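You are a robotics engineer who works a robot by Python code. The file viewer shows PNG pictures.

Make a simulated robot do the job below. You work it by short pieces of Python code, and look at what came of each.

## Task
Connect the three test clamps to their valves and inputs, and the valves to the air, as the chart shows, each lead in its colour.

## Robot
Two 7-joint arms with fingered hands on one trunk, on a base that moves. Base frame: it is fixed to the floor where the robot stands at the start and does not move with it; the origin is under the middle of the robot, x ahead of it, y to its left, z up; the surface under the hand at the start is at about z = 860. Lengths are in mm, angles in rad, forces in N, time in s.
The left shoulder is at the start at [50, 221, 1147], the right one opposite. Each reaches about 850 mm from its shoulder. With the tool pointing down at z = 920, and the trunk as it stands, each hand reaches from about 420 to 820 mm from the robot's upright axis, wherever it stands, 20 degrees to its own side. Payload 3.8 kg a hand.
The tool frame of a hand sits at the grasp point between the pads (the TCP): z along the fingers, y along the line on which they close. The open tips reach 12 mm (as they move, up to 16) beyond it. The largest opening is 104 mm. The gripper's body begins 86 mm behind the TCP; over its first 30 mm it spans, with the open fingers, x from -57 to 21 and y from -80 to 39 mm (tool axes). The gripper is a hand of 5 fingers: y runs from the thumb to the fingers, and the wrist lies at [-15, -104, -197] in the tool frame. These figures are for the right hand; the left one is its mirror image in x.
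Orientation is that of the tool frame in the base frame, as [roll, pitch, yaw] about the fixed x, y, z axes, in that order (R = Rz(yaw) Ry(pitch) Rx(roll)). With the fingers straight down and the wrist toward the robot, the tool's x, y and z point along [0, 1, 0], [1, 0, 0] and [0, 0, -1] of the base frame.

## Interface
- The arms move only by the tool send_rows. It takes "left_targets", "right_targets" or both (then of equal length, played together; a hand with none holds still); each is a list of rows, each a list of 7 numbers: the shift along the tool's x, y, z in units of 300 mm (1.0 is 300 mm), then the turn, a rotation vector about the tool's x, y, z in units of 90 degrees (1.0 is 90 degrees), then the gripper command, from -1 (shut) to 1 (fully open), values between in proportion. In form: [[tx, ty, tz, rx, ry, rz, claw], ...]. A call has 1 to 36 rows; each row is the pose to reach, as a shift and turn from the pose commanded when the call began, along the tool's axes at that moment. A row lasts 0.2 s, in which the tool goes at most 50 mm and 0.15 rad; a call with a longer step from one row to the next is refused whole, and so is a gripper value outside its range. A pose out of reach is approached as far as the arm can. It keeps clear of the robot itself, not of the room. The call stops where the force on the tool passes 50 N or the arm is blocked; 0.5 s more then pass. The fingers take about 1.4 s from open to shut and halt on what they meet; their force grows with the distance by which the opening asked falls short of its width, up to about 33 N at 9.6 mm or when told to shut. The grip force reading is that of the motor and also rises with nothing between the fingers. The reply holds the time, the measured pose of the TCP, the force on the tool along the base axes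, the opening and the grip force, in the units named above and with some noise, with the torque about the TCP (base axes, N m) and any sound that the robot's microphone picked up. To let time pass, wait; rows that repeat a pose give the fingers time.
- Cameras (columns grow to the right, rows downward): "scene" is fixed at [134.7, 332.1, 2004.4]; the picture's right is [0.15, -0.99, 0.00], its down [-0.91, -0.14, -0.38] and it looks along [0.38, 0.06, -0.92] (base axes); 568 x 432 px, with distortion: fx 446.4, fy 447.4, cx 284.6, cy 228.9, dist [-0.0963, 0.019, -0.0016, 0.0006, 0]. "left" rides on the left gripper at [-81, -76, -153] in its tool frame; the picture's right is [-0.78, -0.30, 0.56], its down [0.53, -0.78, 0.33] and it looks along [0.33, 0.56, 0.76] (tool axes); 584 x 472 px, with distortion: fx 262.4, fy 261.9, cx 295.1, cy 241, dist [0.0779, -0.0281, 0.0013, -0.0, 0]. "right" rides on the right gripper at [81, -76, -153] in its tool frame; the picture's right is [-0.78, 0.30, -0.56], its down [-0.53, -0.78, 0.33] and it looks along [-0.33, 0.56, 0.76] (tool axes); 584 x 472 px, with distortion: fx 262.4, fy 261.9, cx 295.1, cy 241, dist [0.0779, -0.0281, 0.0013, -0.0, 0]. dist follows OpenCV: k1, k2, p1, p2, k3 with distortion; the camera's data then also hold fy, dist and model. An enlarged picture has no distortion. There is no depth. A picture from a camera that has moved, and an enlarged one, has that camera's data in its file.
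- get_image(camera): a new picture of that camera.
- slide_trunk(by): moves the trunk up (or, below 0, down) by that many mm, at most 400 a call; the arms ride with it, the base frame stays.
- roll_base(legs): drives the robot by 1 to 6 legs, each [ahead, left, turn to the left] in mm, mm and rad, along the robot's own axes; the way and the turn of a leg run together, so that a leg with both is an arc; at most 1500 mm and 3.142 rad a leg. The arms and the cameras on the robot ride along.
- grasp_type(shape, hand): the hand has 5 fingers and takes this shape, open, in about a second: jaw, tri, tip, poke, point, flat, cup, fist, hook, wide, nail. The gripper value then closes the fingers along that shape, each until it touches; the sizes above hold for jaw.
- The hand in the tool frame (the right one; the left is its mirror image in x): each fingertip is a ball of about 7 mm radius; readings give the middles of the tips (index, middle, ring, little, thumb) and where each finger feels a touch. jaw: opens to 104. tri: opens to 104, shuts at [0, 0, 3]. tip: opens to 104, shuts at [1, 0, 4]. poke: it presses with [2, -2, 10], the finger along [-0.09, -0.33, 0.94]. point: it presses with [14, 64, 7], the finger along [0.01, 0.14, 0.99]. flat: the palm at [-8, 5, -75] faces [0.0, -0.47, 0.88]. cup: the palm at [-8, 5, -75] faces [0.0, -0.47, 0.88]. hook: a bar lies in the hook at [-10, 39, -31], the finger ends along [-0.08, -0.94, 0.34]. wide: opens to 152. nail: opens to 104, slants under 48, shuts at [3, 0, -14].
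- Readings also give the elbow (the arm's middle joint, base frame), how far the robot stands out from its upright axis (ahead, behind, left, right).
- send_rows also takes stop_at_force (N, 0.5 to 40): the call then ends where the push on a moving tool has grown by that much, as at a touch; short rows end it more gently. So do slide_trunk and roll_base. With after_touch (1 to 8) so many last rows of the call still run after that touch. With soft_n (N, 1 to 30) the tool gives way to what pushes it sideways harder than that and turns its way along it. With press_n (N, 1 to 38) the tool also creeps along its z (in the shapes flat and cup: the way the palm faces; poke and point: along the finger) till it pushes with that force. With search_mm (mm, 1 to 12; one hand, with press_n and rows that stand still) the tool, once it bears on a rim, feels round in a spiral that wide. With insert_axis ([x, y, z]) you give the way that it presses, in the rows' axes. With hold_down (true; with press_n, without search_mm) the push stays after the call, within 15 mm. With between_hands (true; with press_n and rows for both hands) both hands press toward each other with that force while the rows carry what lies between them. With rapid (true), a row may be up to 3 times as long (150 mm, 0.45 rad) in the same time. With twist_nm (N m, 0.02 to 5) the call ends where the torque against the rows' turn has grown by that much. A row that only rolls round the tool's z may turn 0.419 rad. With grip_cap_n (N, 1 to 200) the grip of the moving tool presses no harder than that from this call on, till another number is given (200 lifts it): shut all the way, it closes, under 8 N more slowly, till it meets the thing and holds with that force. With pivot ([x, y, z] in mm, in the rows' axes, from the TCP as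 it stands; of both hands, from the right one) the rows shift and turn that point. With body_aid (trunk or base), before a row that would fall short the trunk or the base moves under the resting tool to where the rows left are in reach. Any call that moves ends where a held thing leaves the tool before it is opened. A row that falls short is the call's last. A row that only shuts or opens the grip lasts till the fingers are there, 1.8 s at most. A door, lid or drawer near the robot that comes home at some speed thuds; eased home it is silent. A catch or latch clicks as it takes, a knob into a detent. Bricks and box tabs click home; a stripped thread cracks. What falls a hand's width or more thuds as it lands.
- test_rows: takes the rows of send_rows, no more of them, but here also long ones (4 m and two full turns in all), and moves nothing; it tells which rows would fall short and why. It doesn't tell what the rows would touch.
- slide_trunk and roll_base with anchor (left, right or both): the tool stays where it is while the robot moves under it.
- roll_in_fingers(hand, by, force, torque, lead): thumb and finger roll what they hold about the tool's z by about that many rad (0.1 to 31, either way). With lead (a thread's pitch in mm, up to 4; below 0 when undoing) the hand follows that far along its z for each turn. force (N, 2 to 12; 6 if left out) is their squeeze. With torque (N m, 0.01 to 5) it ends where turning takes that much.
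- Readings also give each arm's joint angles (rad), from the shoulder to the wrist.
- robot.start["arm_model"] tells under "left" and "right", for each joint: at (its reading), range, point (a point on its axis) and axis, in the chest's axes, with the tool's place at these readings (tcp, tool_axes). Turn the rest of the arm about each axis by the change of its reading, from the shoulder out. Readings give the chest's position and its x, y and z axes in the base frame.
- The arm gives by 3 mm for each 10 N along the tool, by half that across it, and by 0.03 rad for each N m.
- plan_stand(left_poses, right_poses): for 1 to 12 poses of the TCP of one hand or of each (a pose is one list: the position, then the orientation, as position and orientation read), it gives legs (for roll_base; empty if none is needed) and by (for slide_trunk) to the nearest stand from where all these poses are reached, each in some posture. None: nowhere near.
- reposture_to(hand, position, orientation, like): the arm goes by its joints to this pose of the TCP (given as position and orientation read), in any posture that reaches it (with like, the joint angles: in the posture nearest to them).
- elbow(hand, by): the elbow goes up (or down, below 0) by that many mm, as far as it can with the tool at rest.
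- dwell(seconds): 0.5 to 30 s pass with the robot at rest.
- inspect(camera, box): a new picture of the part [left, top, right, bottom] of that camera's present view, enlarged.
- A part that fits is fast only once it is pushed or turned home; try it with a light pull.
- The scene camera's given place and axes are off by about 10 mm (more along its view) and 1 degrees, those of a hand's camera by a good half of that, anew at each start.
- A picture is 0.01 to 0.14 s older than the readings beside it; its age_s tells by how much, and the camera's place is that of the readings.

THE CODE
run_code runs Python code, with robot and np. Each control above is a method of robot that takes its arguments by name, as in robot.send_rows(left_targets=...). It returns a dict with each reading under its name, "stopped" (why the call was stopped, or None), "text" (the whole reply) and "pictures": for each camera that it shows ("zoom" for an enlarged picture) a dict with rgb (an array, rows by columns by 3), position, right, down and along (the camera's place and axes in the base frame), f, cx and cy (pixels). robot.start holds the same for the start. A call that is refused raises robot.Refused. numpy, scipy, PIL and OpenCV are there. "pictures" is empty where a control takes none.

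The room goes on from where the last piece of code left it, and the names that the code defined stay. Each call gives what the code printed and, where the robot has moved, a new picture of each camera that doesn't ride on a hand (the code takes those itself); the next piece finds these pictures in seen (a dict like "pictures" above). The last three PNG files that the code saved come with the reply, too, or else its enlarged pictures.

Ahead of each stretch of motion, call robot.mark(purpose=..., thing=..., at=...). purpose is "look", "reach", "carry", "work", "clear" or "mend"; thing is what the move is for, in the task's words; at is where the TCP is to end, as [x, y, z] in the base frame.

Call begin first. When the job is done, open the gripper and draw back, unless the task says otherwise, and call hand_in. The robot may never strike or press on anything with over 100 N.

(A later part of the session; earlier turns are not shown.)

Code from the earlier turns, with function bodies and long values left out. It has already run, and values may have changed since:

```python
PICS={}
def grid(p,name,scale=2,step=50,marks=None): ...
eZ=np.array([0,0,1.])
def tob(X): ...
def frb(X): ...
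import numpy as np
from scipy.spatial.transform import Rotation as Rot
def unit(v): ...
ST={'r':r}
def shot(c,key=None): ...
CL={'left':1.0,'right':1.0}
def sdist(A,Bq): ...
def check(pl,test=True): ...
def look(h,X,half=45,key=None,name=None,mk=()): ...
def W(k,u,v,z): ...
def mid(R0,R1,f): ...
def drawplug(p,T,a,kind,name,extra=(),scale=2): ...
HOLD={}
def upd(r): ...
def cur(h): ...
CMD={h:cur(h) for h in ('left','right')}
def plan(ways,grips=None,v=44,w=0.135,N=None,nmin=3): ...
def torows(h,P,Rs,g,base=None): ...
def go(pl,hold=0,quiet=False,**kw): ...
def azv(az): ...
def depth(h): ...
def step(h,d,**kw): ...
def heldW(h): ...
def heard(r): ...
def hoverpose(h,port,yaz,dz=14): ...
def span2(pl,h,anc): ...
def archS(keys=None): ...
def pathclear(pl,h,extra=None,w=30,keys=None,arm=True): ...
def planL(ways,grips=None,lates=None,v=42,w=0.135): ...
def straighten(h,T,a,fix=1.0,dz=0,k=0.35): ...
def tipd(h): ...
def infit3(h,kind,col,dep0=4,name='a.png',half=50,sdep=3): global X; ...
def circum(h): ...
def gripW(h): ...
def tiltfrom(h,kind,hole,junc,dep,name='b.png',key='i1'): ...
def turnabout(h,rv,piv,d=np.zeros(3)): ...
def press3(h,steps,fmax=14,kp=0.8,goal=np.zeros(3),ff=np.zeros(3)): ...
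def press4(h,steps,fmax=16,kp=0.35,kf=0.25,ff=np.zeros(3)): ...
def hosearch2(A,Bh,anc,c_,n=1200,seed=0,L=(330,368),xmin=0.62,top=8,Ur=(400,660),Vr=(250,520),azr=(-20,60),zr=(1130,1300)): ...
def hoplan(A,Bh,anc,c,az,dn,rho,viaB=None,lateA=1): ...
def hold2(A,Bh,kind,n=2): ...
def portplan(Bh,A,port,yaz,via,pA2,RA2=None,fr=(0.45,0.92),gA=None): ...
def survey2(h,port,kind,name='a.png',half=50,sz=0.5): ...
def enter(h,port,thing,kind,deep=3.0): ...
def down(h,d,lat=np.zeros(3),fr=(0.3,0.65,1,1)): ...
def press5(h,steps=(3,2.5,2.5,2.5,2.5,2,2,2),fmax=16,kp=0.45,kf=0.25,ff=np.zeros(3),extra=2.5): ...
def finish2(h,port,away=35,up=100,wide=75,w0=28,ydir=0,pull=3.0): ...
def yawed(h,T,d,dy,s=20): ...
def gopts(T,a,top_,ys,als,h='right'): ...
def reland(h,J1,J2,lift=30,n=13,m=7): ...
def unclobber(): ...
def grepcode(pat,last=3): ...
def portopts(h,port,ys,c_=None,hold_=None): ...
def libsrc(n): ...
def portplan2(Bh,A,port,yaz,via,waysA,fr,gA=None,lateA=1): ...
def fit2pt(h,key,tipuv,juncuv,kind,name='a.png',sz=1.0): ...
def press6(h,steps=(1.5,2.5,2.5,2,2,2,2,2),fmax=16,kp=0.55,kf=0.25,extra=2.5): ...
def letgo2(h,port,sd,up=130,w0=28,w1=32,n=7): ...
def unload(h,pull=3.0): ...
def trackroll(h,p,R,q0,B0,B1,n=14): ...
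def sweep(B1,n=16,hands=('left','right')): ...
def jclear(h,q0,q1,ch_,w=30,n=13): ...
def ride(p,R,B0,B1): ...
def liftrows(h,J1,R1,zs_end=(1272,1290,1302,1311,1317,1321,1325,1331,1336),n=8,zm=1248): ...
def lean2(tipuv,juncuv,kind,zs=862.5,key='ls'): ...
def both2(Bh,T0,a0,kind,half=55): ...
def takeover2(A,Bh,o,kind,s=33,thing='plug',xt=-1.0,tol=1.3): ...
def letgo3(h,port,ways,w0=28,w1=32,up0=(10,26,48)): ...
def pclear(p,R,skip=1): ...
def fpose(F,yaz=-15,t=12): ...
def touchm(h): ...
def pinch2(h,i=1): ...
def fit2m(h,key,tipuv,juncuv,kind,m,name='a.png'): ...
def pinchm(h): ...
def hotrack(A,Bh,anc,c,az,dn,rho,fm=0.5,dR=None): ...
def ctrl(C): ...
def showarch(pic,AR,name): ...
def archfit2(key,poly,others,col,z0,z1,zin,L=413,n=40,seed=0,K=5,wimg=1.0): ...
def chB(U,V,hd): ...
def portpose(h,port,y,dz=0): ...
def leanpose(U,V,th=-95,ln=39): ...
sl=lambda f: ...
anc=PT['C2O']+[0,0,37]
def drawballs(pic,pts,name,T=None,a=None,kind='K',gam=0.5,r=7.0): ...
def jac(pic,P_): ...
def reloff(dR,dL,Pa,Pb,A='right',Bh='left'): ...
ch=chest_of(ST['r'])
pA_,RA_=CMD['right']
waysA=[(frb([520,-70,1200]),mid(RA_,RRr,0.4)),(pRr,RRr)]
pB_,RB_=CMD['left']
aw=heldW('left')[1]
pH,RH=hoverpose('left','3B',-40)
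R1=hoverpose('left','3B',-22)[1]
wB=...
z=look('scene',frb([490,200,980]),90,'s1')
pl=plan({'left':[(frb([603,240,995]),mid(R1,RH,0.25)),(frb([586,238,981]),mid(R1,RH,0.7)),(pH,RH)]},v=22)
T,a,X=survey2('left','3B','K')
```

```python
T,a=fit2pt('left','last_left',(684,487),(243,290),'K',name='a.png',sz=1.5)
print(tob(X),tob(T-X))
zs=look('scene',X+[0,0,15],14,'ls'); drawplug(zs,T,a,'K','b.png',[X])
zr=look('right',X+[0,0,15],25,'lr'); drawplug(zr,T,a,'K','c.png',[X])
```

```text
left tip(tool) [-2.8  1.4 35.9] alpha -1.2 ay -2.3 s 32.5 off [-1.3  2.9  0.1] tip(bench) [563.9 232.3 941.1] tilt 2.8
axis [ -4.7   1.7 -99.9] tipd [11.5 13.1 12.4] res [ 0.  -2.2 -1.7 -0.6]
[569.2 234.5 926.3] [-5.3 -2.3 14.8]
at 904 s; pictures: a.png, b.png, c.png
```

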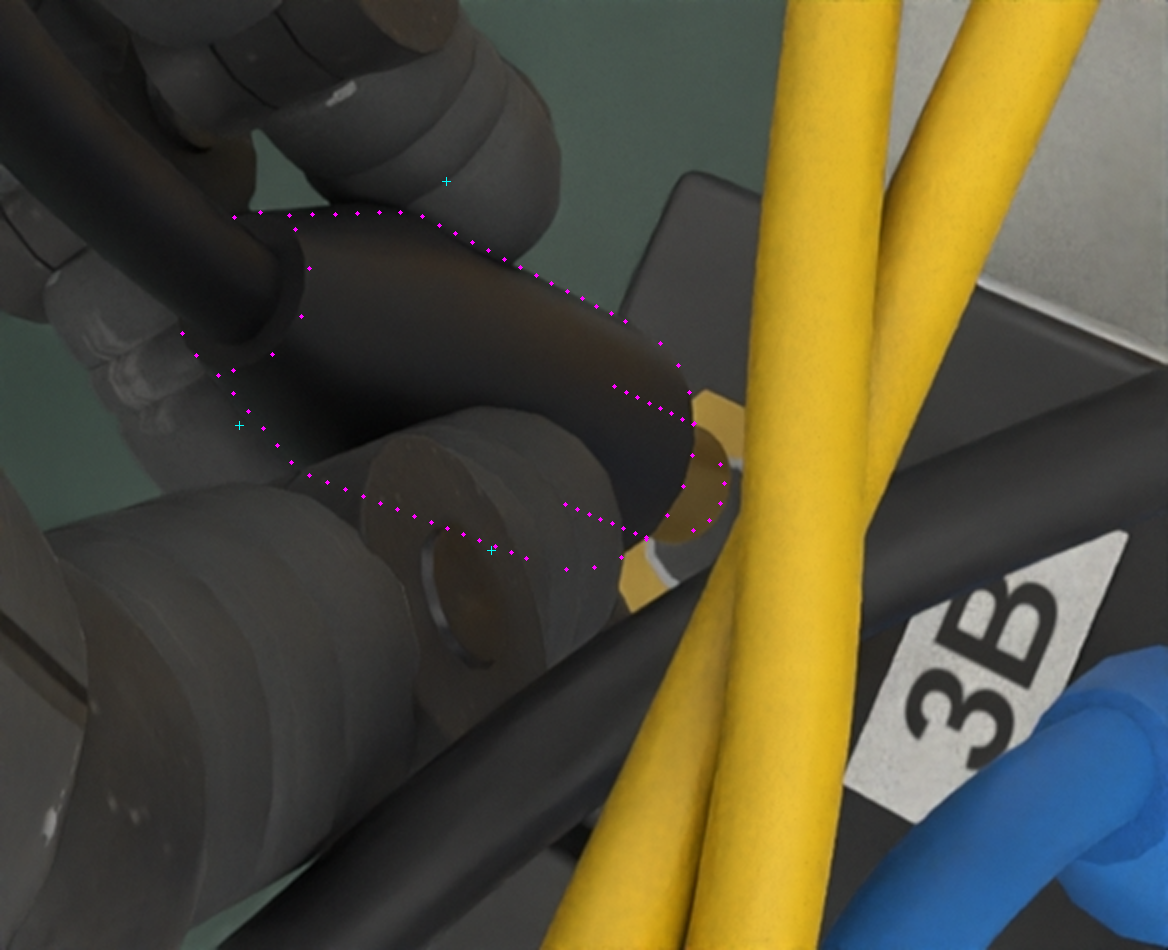

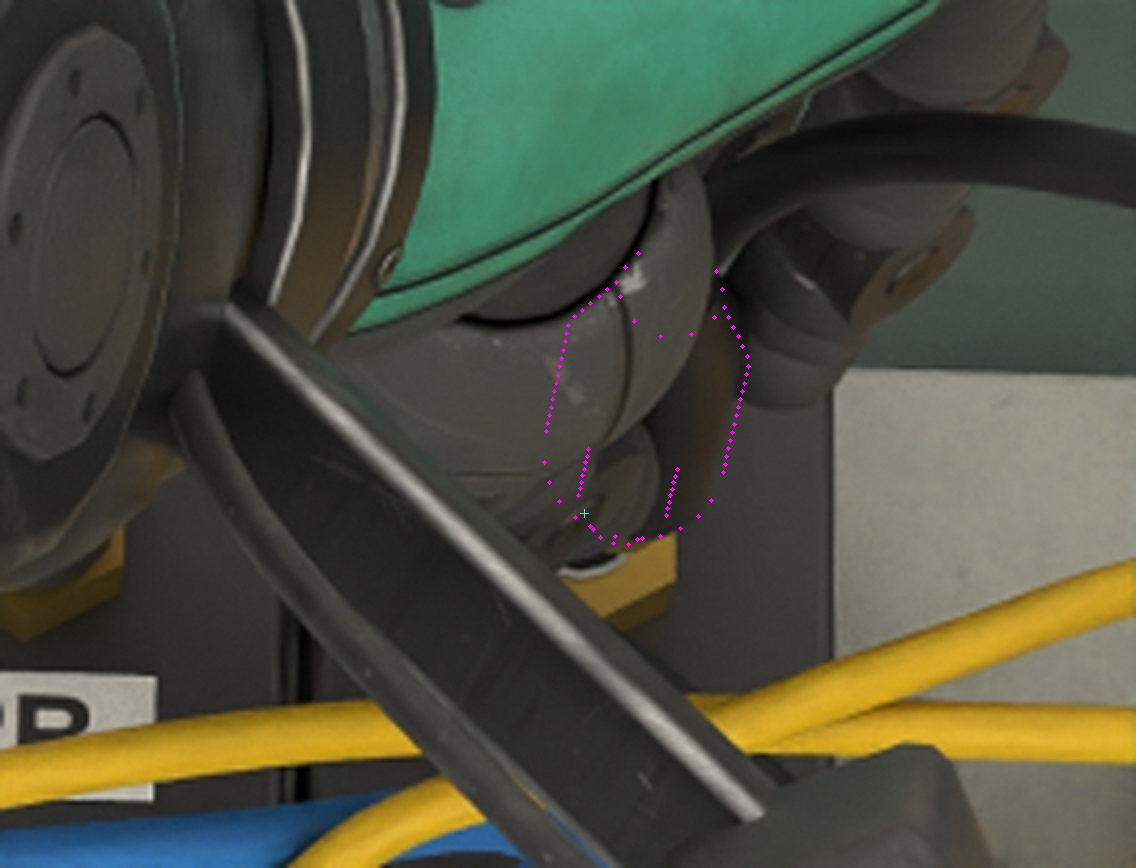

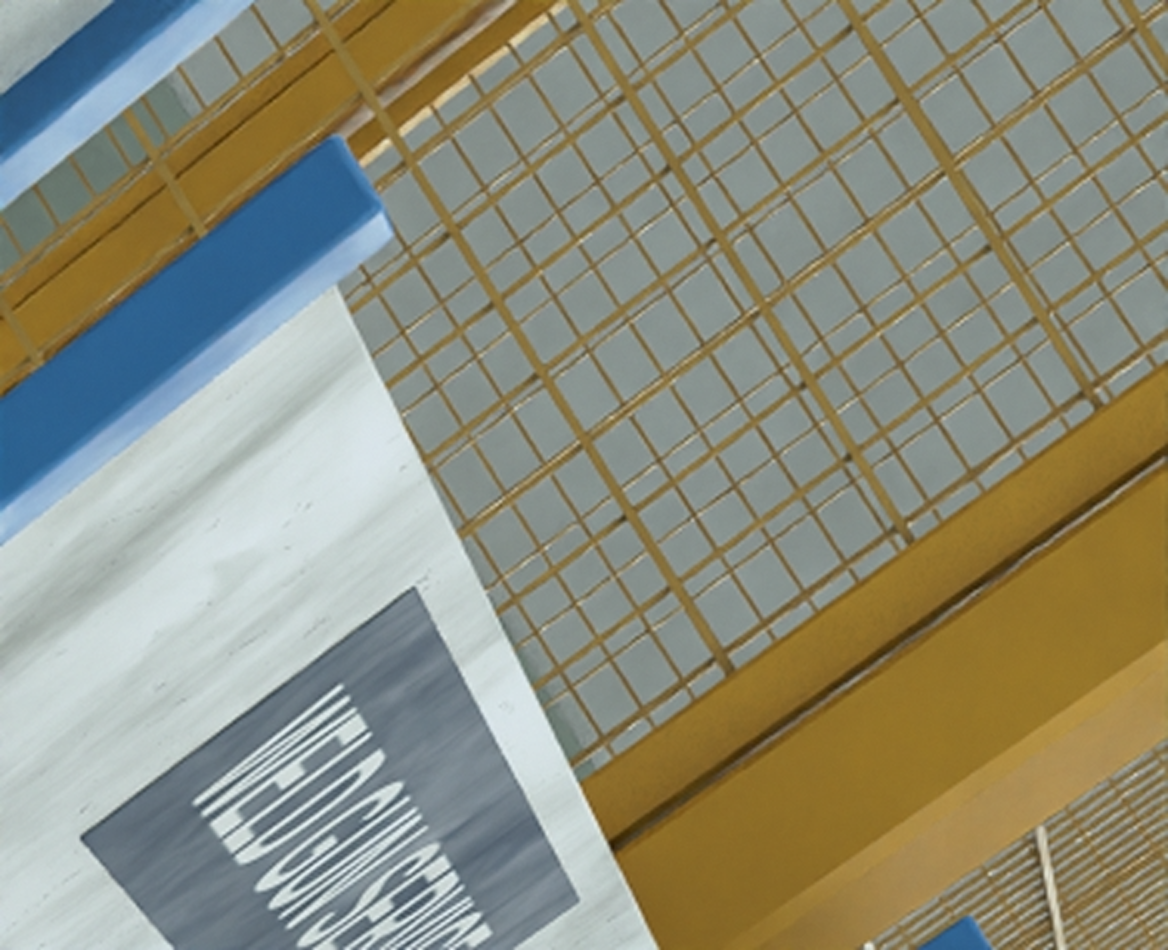

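```python
X=W('last_left',708,529,X[2]-0.3); print(tob(X))
enter('left','3B','black plug into VALVES 3B','K',deep=3.0); print(ST['r']['left_fingertips'],ST['r']['left_touch'])
zs=look('scene',X+[0,0,15],14,'ls'); drawplug(zs,*heldW('left'),'K','b.png',[X])
```

```text
[569.  234.7 926. ]
tip [ 1.1 -0.5  4.5] F [ 0.1 -0.5  0.3] g 12.7 None
tip [-0.1 -0.7 -2.4] F [ 0.7 -1.1  2.7] grip [ 0.5 -0.6 29.7] (array([-2.9,  2.6,  3.8]), np.float64(12.673457385213537))
[[-10.3, 12.9, 5.1], [9.6, 4.6, 2.9], [24.4, -4.1, -65.1], [36.9, -4.7, -70.7], [-5.0, -9.9, 3.3]] [[-8.0, 9.6, 4.4], [5.9, 3.3, 5.1], None, None, [-3.9, -4.6, 3.3]]
at 906 s; pictures: scene, a.png, b.png
```

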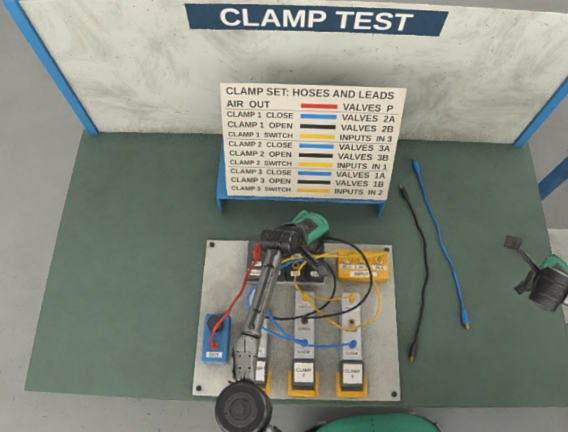

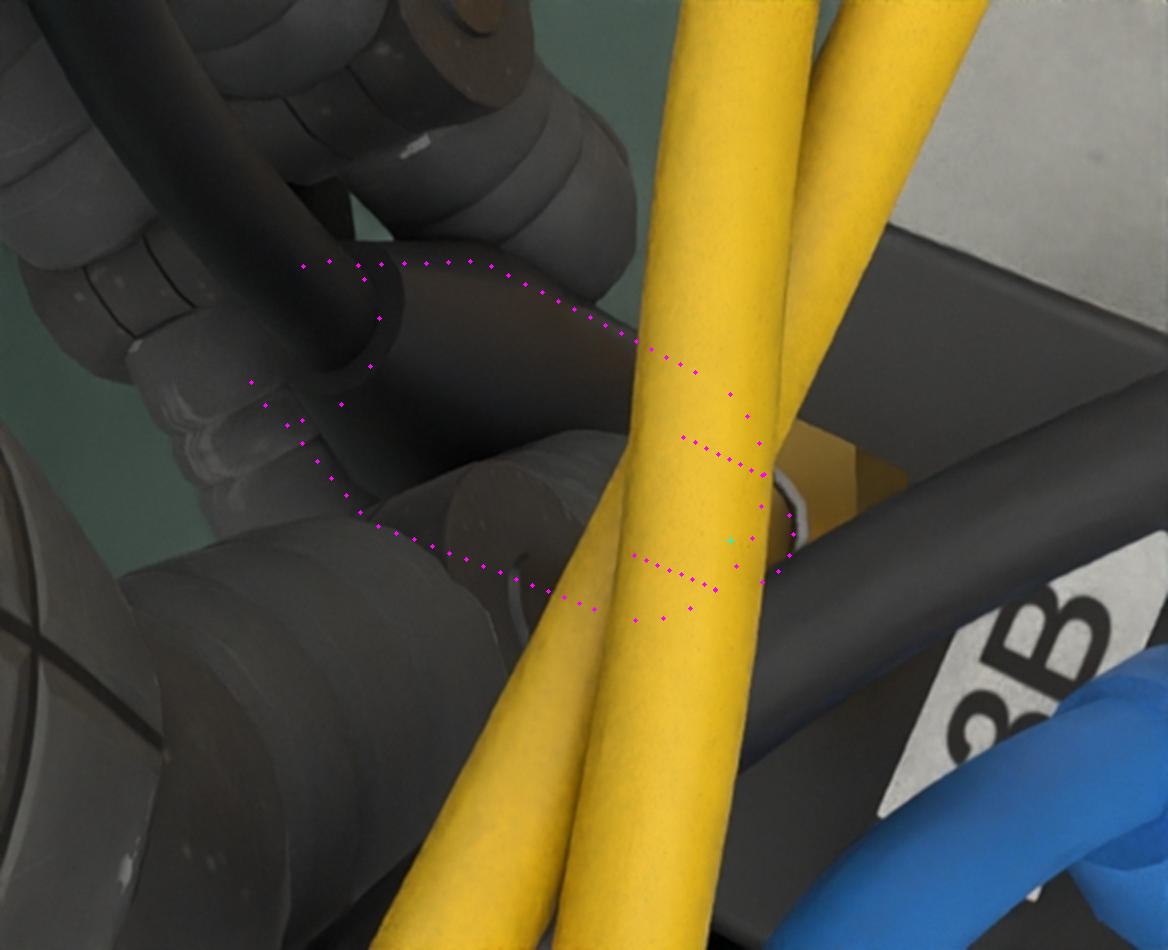

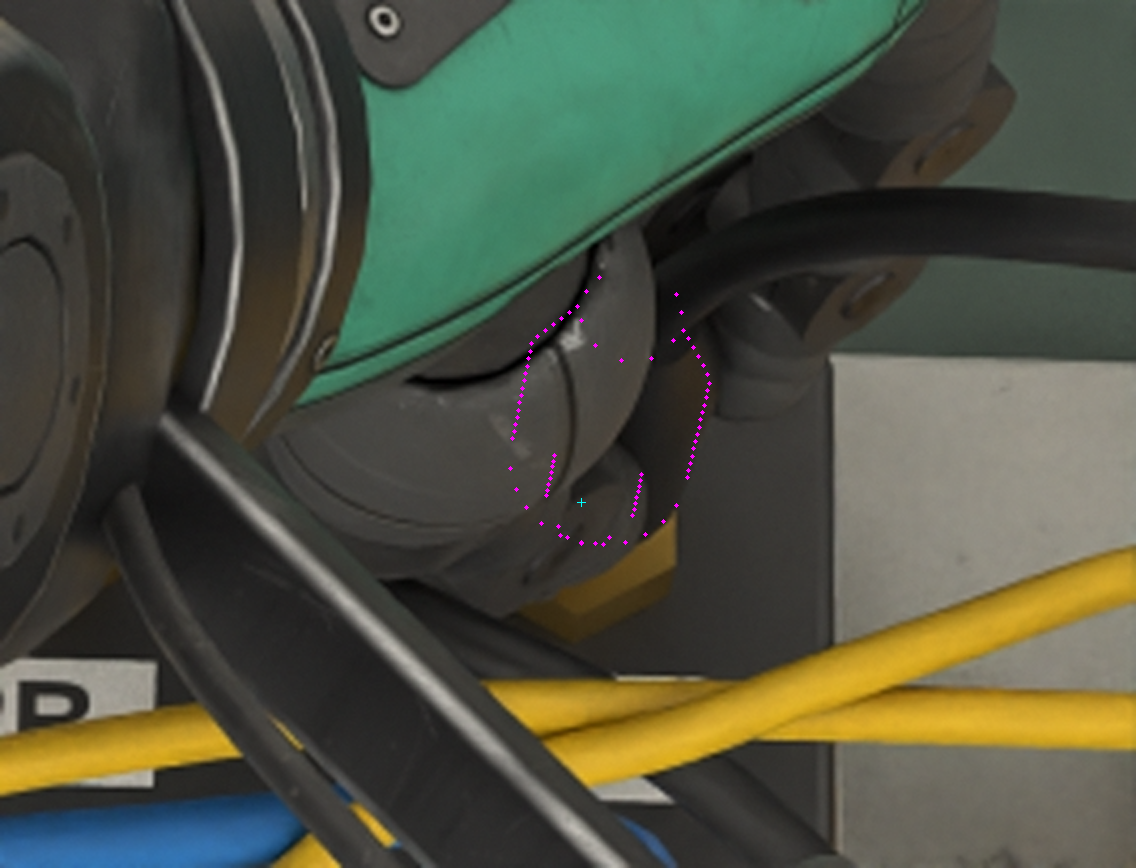

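```python
T_,a_,Xh=tiltfrom('left','K',(738,537),(340,319),2.2)
p,R=cur('left'); print(tob(p+R@circum('left')[0]-Xh), tob(p+R@pinchm('left')-Xh), tipd('left'))
```

```text
hole [-0.5 -0.4  0. ] axis [  1.1   5.  -99.9]
left tip(tool) [-2.7  0.8 35.7] alpha -3.7 ay -3.0 s 31.8 off [-2.1  3.1  0.3] tip(bench) [568.5 234.4 923.8] tilt 2.9
[ 1.  -0.1 29.7] [-2.9 -3.1 29.4] [11.9 14.5 12.4]
at 906 s; pictures: b.png
```

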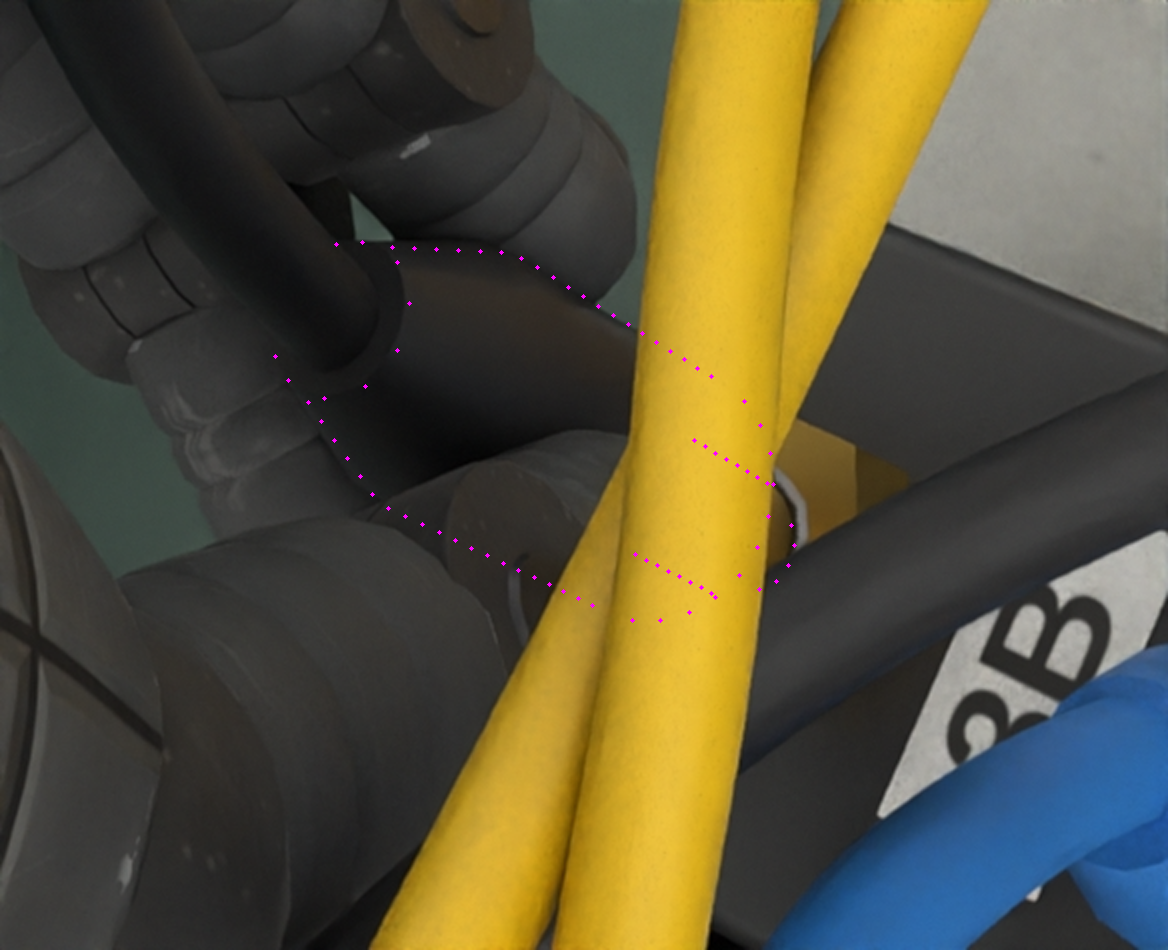

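```python
X=Xh; ok=press5('left',steps=(2,2.5,2.5,2.5,2.5,2,2,2,2)); print(ok,ST['r']['left_grip_force'],ST['r']['left_fingertips'],ST['r']['left_touch'])
z=look('left',X+[0,0,18],50,'i1'); drawplug(z,*heldW('left'),'K','a.png',[X])
```

```text
tip [-0.2  1.8 -1.5] grip [-1.5 -0.7] [-4.1  2.4] F [ 1.3 -0.3  4.3] None []
tip [ 0.7  0.6 -4.3] grip [-0.5 -1.6] [-4.   2.3] F [-0.9 -2.1  5.3] None []
tip [-0.2  0.4 -6. ] grip [-0.6 -0.8] [-2.7  2.3] F [-2.4 -2.9  6.7] None []
tip [-0.1 -0.1 -6.3] grip [-0.3 -1.1] [-2.5  2.4] F [-3.1 -1.6  9.6] None []
tip [-0.  -0.5 -7.1] grip [-0.1 -1.3] [-2.2  2.4] F [-2.1 -1.  13.6] None []
tip [-0.7  0.2 -6.9] grip [-0.7 -0.4] [-2.   2.5] F [-3.1 -0.6 15.5] None []
tip [-0.8  0.4 -7.3] grip [-0.7 -0.3] [-2.   2.5] F [-2.6 -1.5 16.8] None []
False 18.1 [[-9.4, 13.3, 6.1], [8.9, -4.6, -0.7], [24.4, -4.1, -65.1], [36.9, -4.7, -70.7], [-8.3, -8.9, 2.8]] [[-8.3, 10.3, 4.9], [2.8, 3.8, -4.5], None, None, [-6.5, -3.8, 3.1]]
at 911 s; pictures: scene, a.png
```

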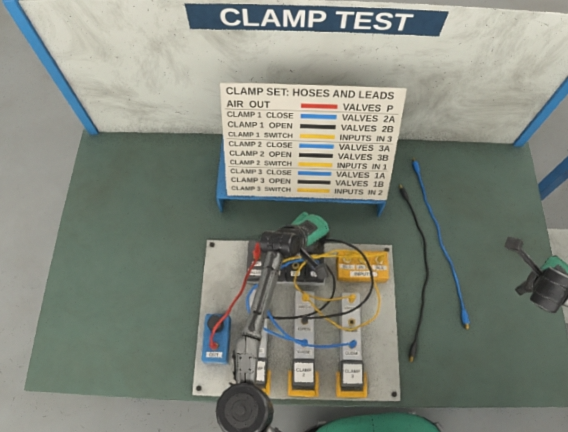

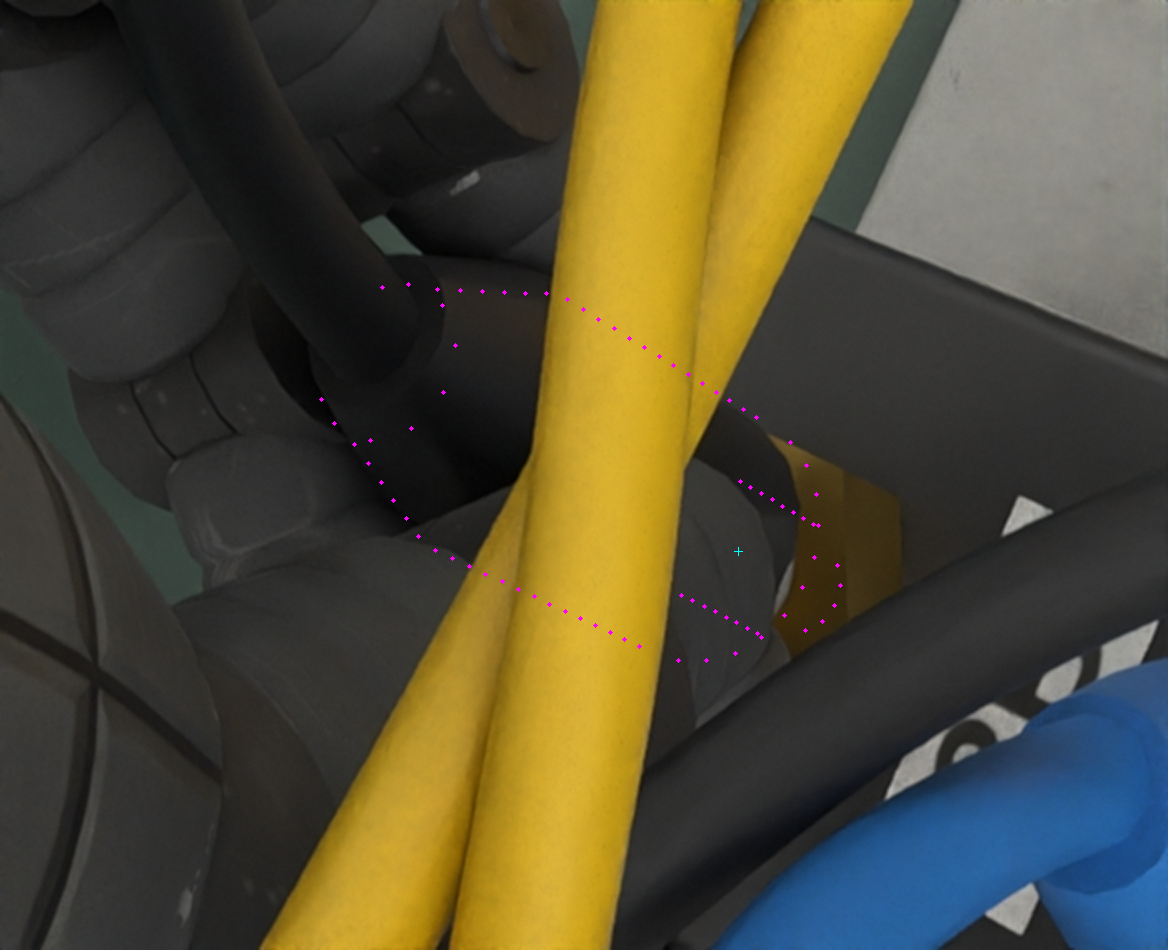

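```python
for dep in (4,5.5,7): T_,a_,Xh=tiltfrom('left','K',(738,551),(378,329),dep,name='b.png' if dep==5.5 else 'c.png')
T_,a_,Xh=tiltfrom('left','K',(738,551),(378,329),5.5,name='b.png')
pz=dict(PICS['i1']); pz['rgb']=np.clip(255*(pz['rgb']/255.)**0.5,0,255).astype(np.uint8); drawplug(pz,T_,a_,'K','b.png',[X])
zs=look('scene',X+[0,0,15],14,'ls'); pz=dict(zs); pz['rgb']=np.clip(255*(pz['rgb']/255.)**0.6,0,255).astype(np.uint8); drawplug(pz,T_,a_,'K','c.png',[X])
p,R=cur('left'); tt=[np.array(t) for t in ST['r']['left_touch'] if t is not None]; print([tob(p+R@t-Xh) for t in tt], tipd('left'))
```

```text
hole [ 0. -0.  0.] axis [  5.8   6.7 -99.6]
left tip(tool) [-2.2  1.8 32.3] alpha -6.5 ay -1.9 s 29.5 off [-1.3  5.1  0.3] tip(bench) [568.8 234.5 922. ] tilt 5.1
hole [ 0. -0.  0.] axis [  3.3   6.9 -99.7]
left tip(tool) [-2.1  1.7 33.8] alpha -5.6 ay -3.1 s 30.9 off [-0.9  5.6  0.4] tip(bench) [568.7 234.7 920.5] tilt 4.4
hole [ 0. -0.  0.] axis [  0.6   7.1 -99.7]
left tip(tool) [-2.1  1.4 35.3] alpha -4.7 ay -4.4 s 32.3 off [-0.5  6.2  0.5] tip(bench) [568.6 234.8 919. ] tilt 4.1
hole [ 0. -0.  0.] axis [  3.3   6.9 -99.7]
left tip(tool) [-2.1  1.7 33.8] alpha -5.6 ay -3.1 s 30.9 off [-0.9  5.6  0.4] tip(bench) [568.7 234.7 920.5] tilt 4.4
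[array([ 2.5, -8.7, 23.9]), array([ 4.5,  4.4, 32.8]), array([-7.2,  1.8, 25.1])] [11.  16.5 12.7]
at 911 s; pictures: b.png, c.png
```

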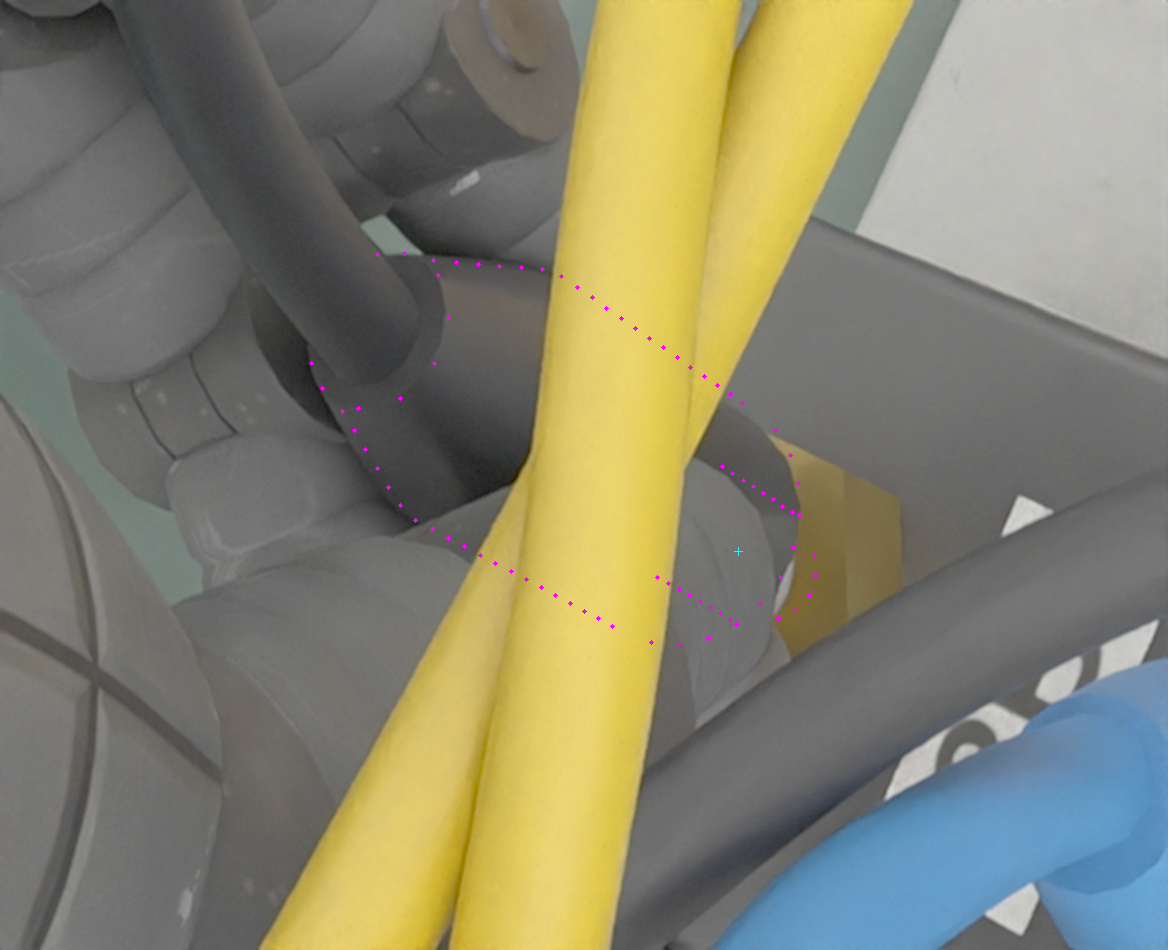

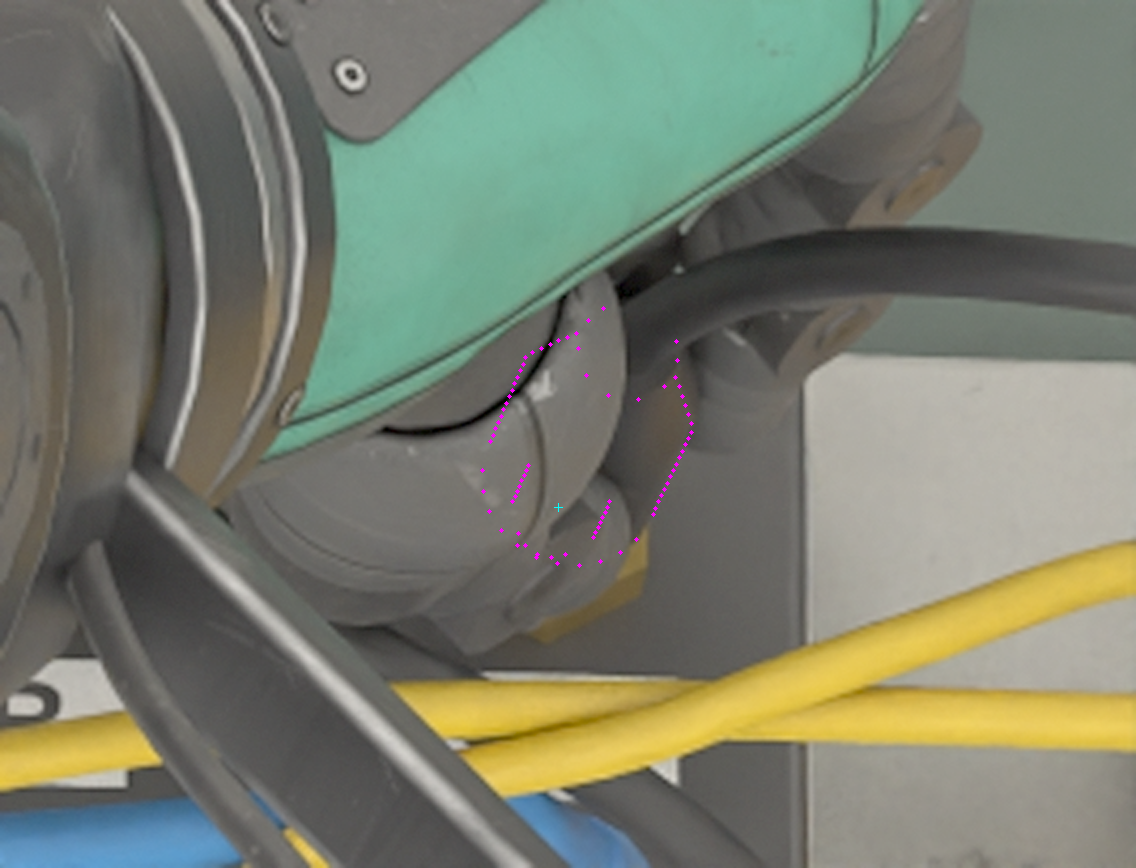

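```python
robot.mark(purpose='mend',thing='black plug in VALVES 3B, jammed at a slant',at=(cur('left')[0]+frb([1,2,0])).tolist())
straighten('left',T_,a_,fix=1.0,dz=2.5,k=0.0)
print(ST['r']['left_fingertips'],ST['r']['left_touch'])
z=look('left',X+[0,0,18],50,'i1'); pz=dict(z); pz['rgb']=np.clip(255*(pz['rgb']/255.)**0.5,0,255).astype(np.uint8); drawplug(pz,*heldW('left'),'K','a.png',[X])
```

```text
tip [-0.4 -1.9 -6.4] F [-2.8 -1.2 12.9] g 18.0 None []
[[-9.4, 13.3, 6.1], [8.9, -4.6, -0.7], [24.4, -4.1, -65.1], [36.9, -4.7, -70.7], [-8.3, -8.9, 2.8]] [[-7.8, 9.8, 5.8], [2.1, 4.1, -4.3], None, None, [-6.5, -4.3, 2.7]]
at 912 s; pictures: scene, a.png
```

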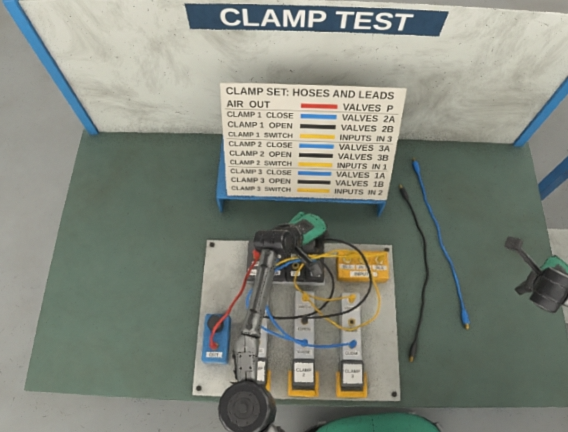

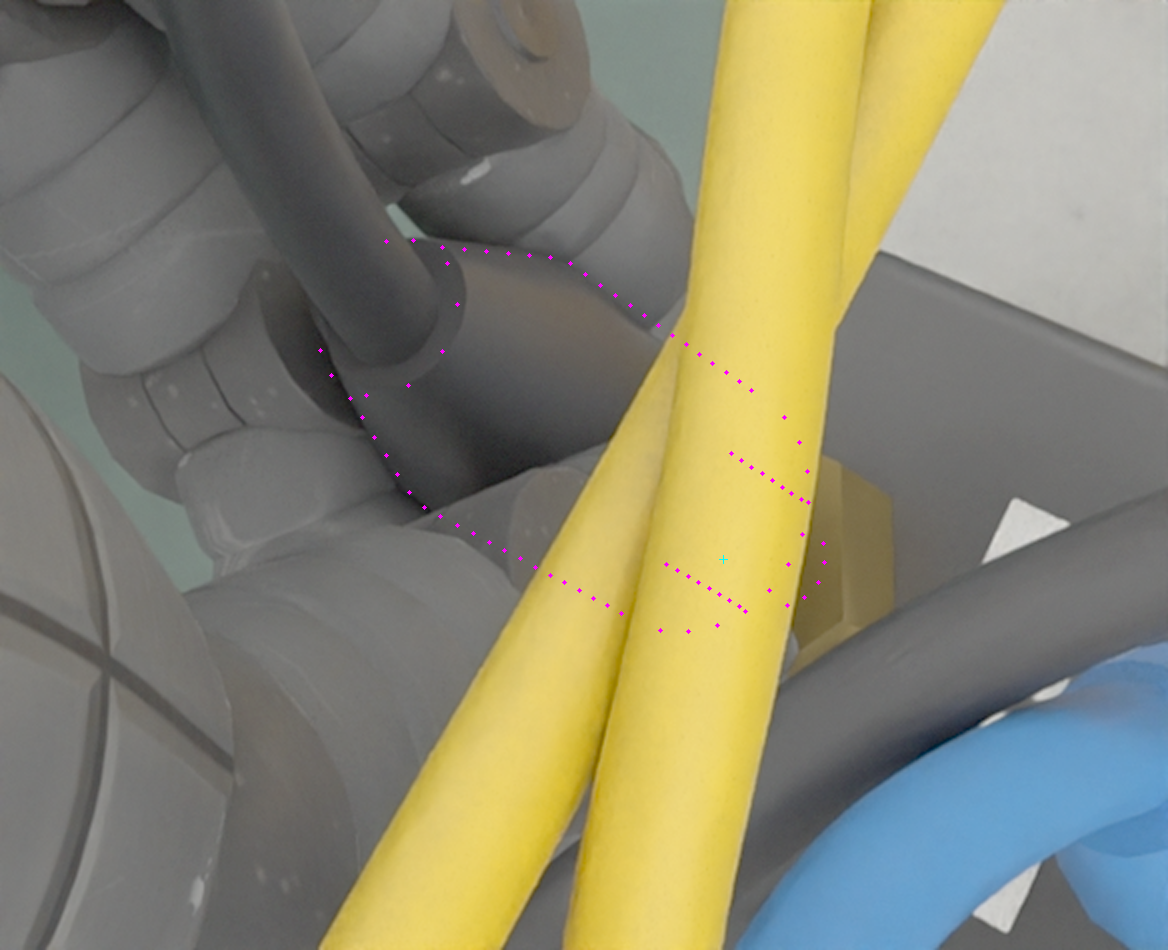

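```python
T_,a_,Xh=tiltfrom('left','K',(727,557),(397,303),5.8,name='b.png')
g=-(Xh-a_*25-Xh)*[1,1,0]; print('needed',tob(g))
step('left',g*1.25+eZ*1.0)
z=look('left',X+[0,0,18],50,'i1'); pz=dict(z); pz['rgb']=np.clip(255*(pz['rgb']/255.)**0.5,0,255).astype(np.uint8); drawplug(pz,*heldW('left'),'K','a.png',[X])
```

```text
hole [-0.2 -0.2  0. ] axis [  1.9   6.4 -99.8]
left tip(tool) [-0.5  0.6 33. ] alpha -8.8 ay -4.4 s 30.2 off [-0.8  5.2  0.5] tip(bench) [568.4 234.4 920.2] tilt 3.8
needed [0.5 1.6 0. ]
tip [ 1.1  2.  -6.2] F [-3.6 -1.9 11.4] g 17.9 None [] [[-8.4, 9.5, 5.3], [3.1, 3.7, -4.1], [-5.9, -4.6, 3.4]]
at 913 s; pictures: scene, b.png, a.png
```

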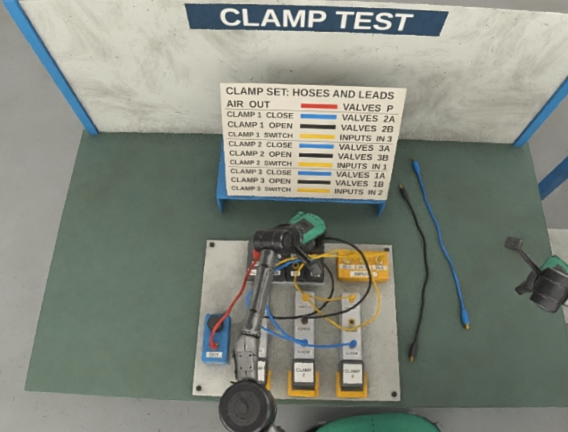

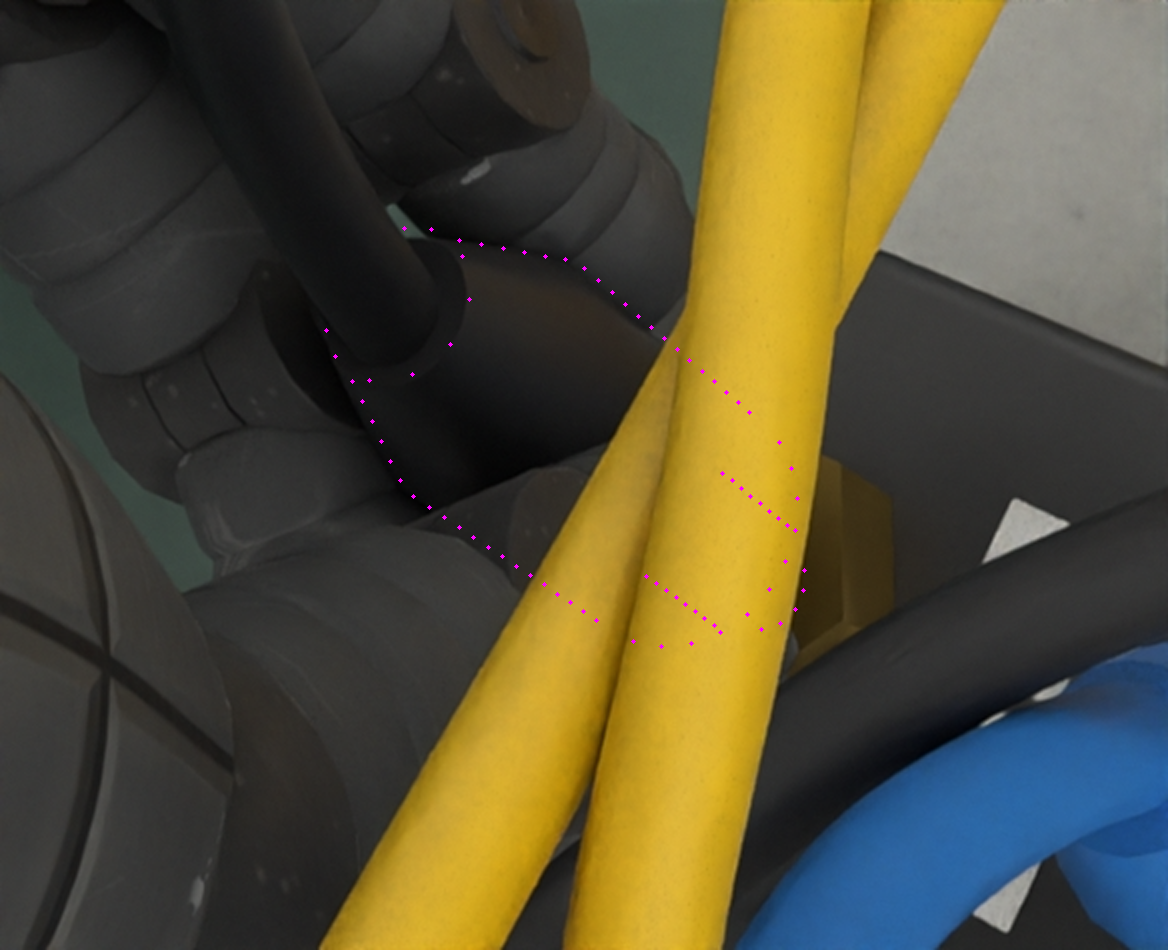

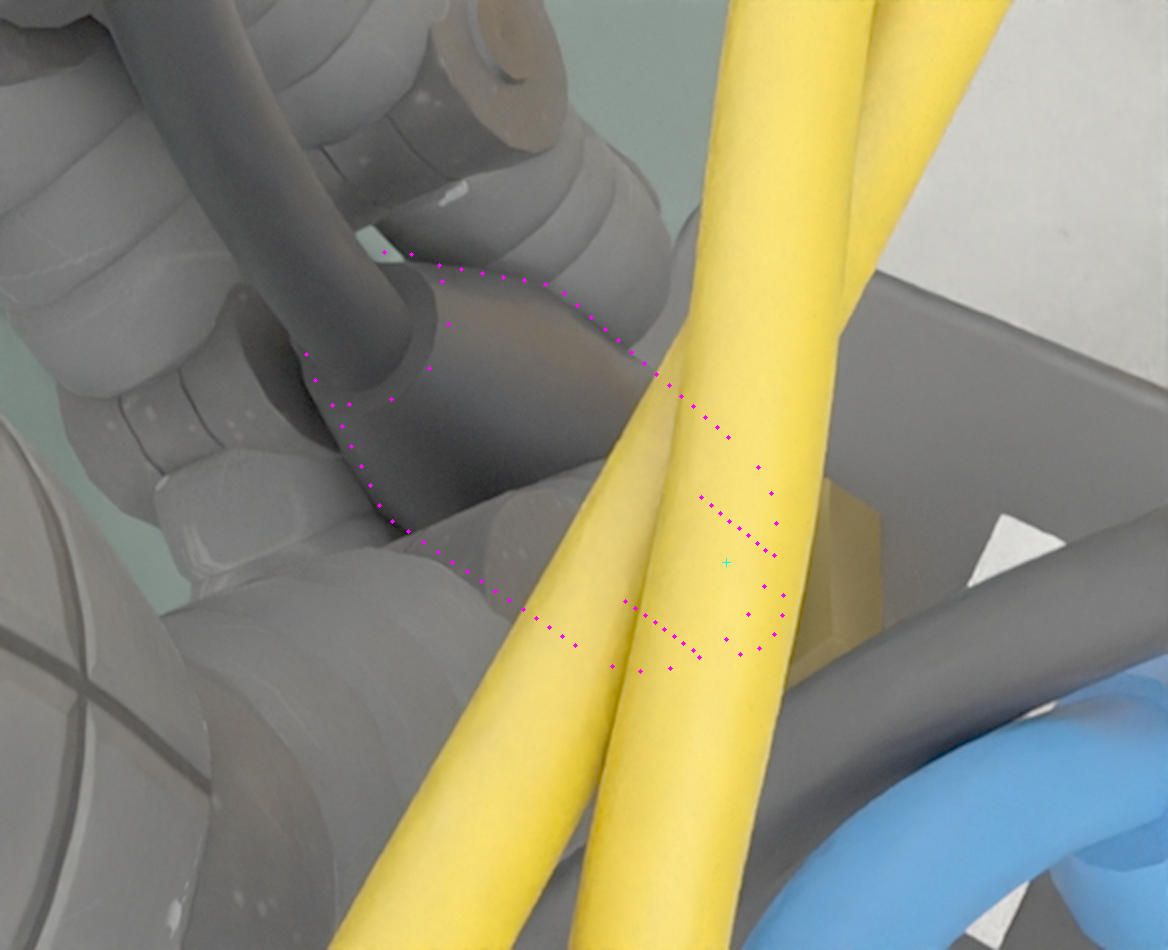

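```python
T_,a_,Xh=tiltfrom('left','K',(715,578),(369,334),6.0,name='b.png')
print(ST['r']['left_ft_torque'], tob(ST['r']['left_ft_torque']))
def tiltabout(h,piv,dirv,deg,dz=0,lat=np.zeros(3)):
    rv=unit(np.cross(eZ,dirv))*np.radians(deg); p,R=CMD[h]; P=[];Rs=[]
    for f in (0.5,1,1,1):
        Qf=Rot.from_rotvec(rv*f); P.append(piv+Qf.apply(p-piv)+f*(lat+eZ*dz)); Rs.append(Qf.as_matrix()@R)
    r=upd(robot.send_rows(**{h+'_targets':torows(h,np.array(P),Rot.from_matrix(Rs),np.full(4,CL[h]))})); CMD[h]=(P[-1],Rs[-1])
    print('tip',depth(h),'F',tob(r[h+'_ft_force']),'mean',r.get(h+'_mean force'),'g',r[h+'_grip_force'],r['stopped'],heard(r))
tiltabout('left',cur('left')[0]-eZ*12,azv(40),3.5)
z=look('left',X+[0,0,18],50,'i1'); pz=dict(z); pz['rgb']=np.clip(255*(pz['rgb']/255.)**0.5,0,255).astype(np.uint8); drawplug(pz,*heldW('left'),'K','a.png',[X])
```

```text
hole [0.2 1.2 0. ] axis [  0.4   4.2 -99.9]
left tip(tool) [-1.5  0.4 32.8] alpha -7.2 ay -4.4 s 29.9 off [-0.9  4.9  0.5] tip(bench) [568.7 235.7 920. ] tilt 2.4
[0.0, 0.13, 0.03] [0.  0.1 0. ]
tip [-2.8 -0.3 -7.1] F [-2.  -2.4 11. ] mean [-1.16, -2.06, 11.14] g 17.8 None []
at 914 s; pictures: scene, b.png, a.png
```

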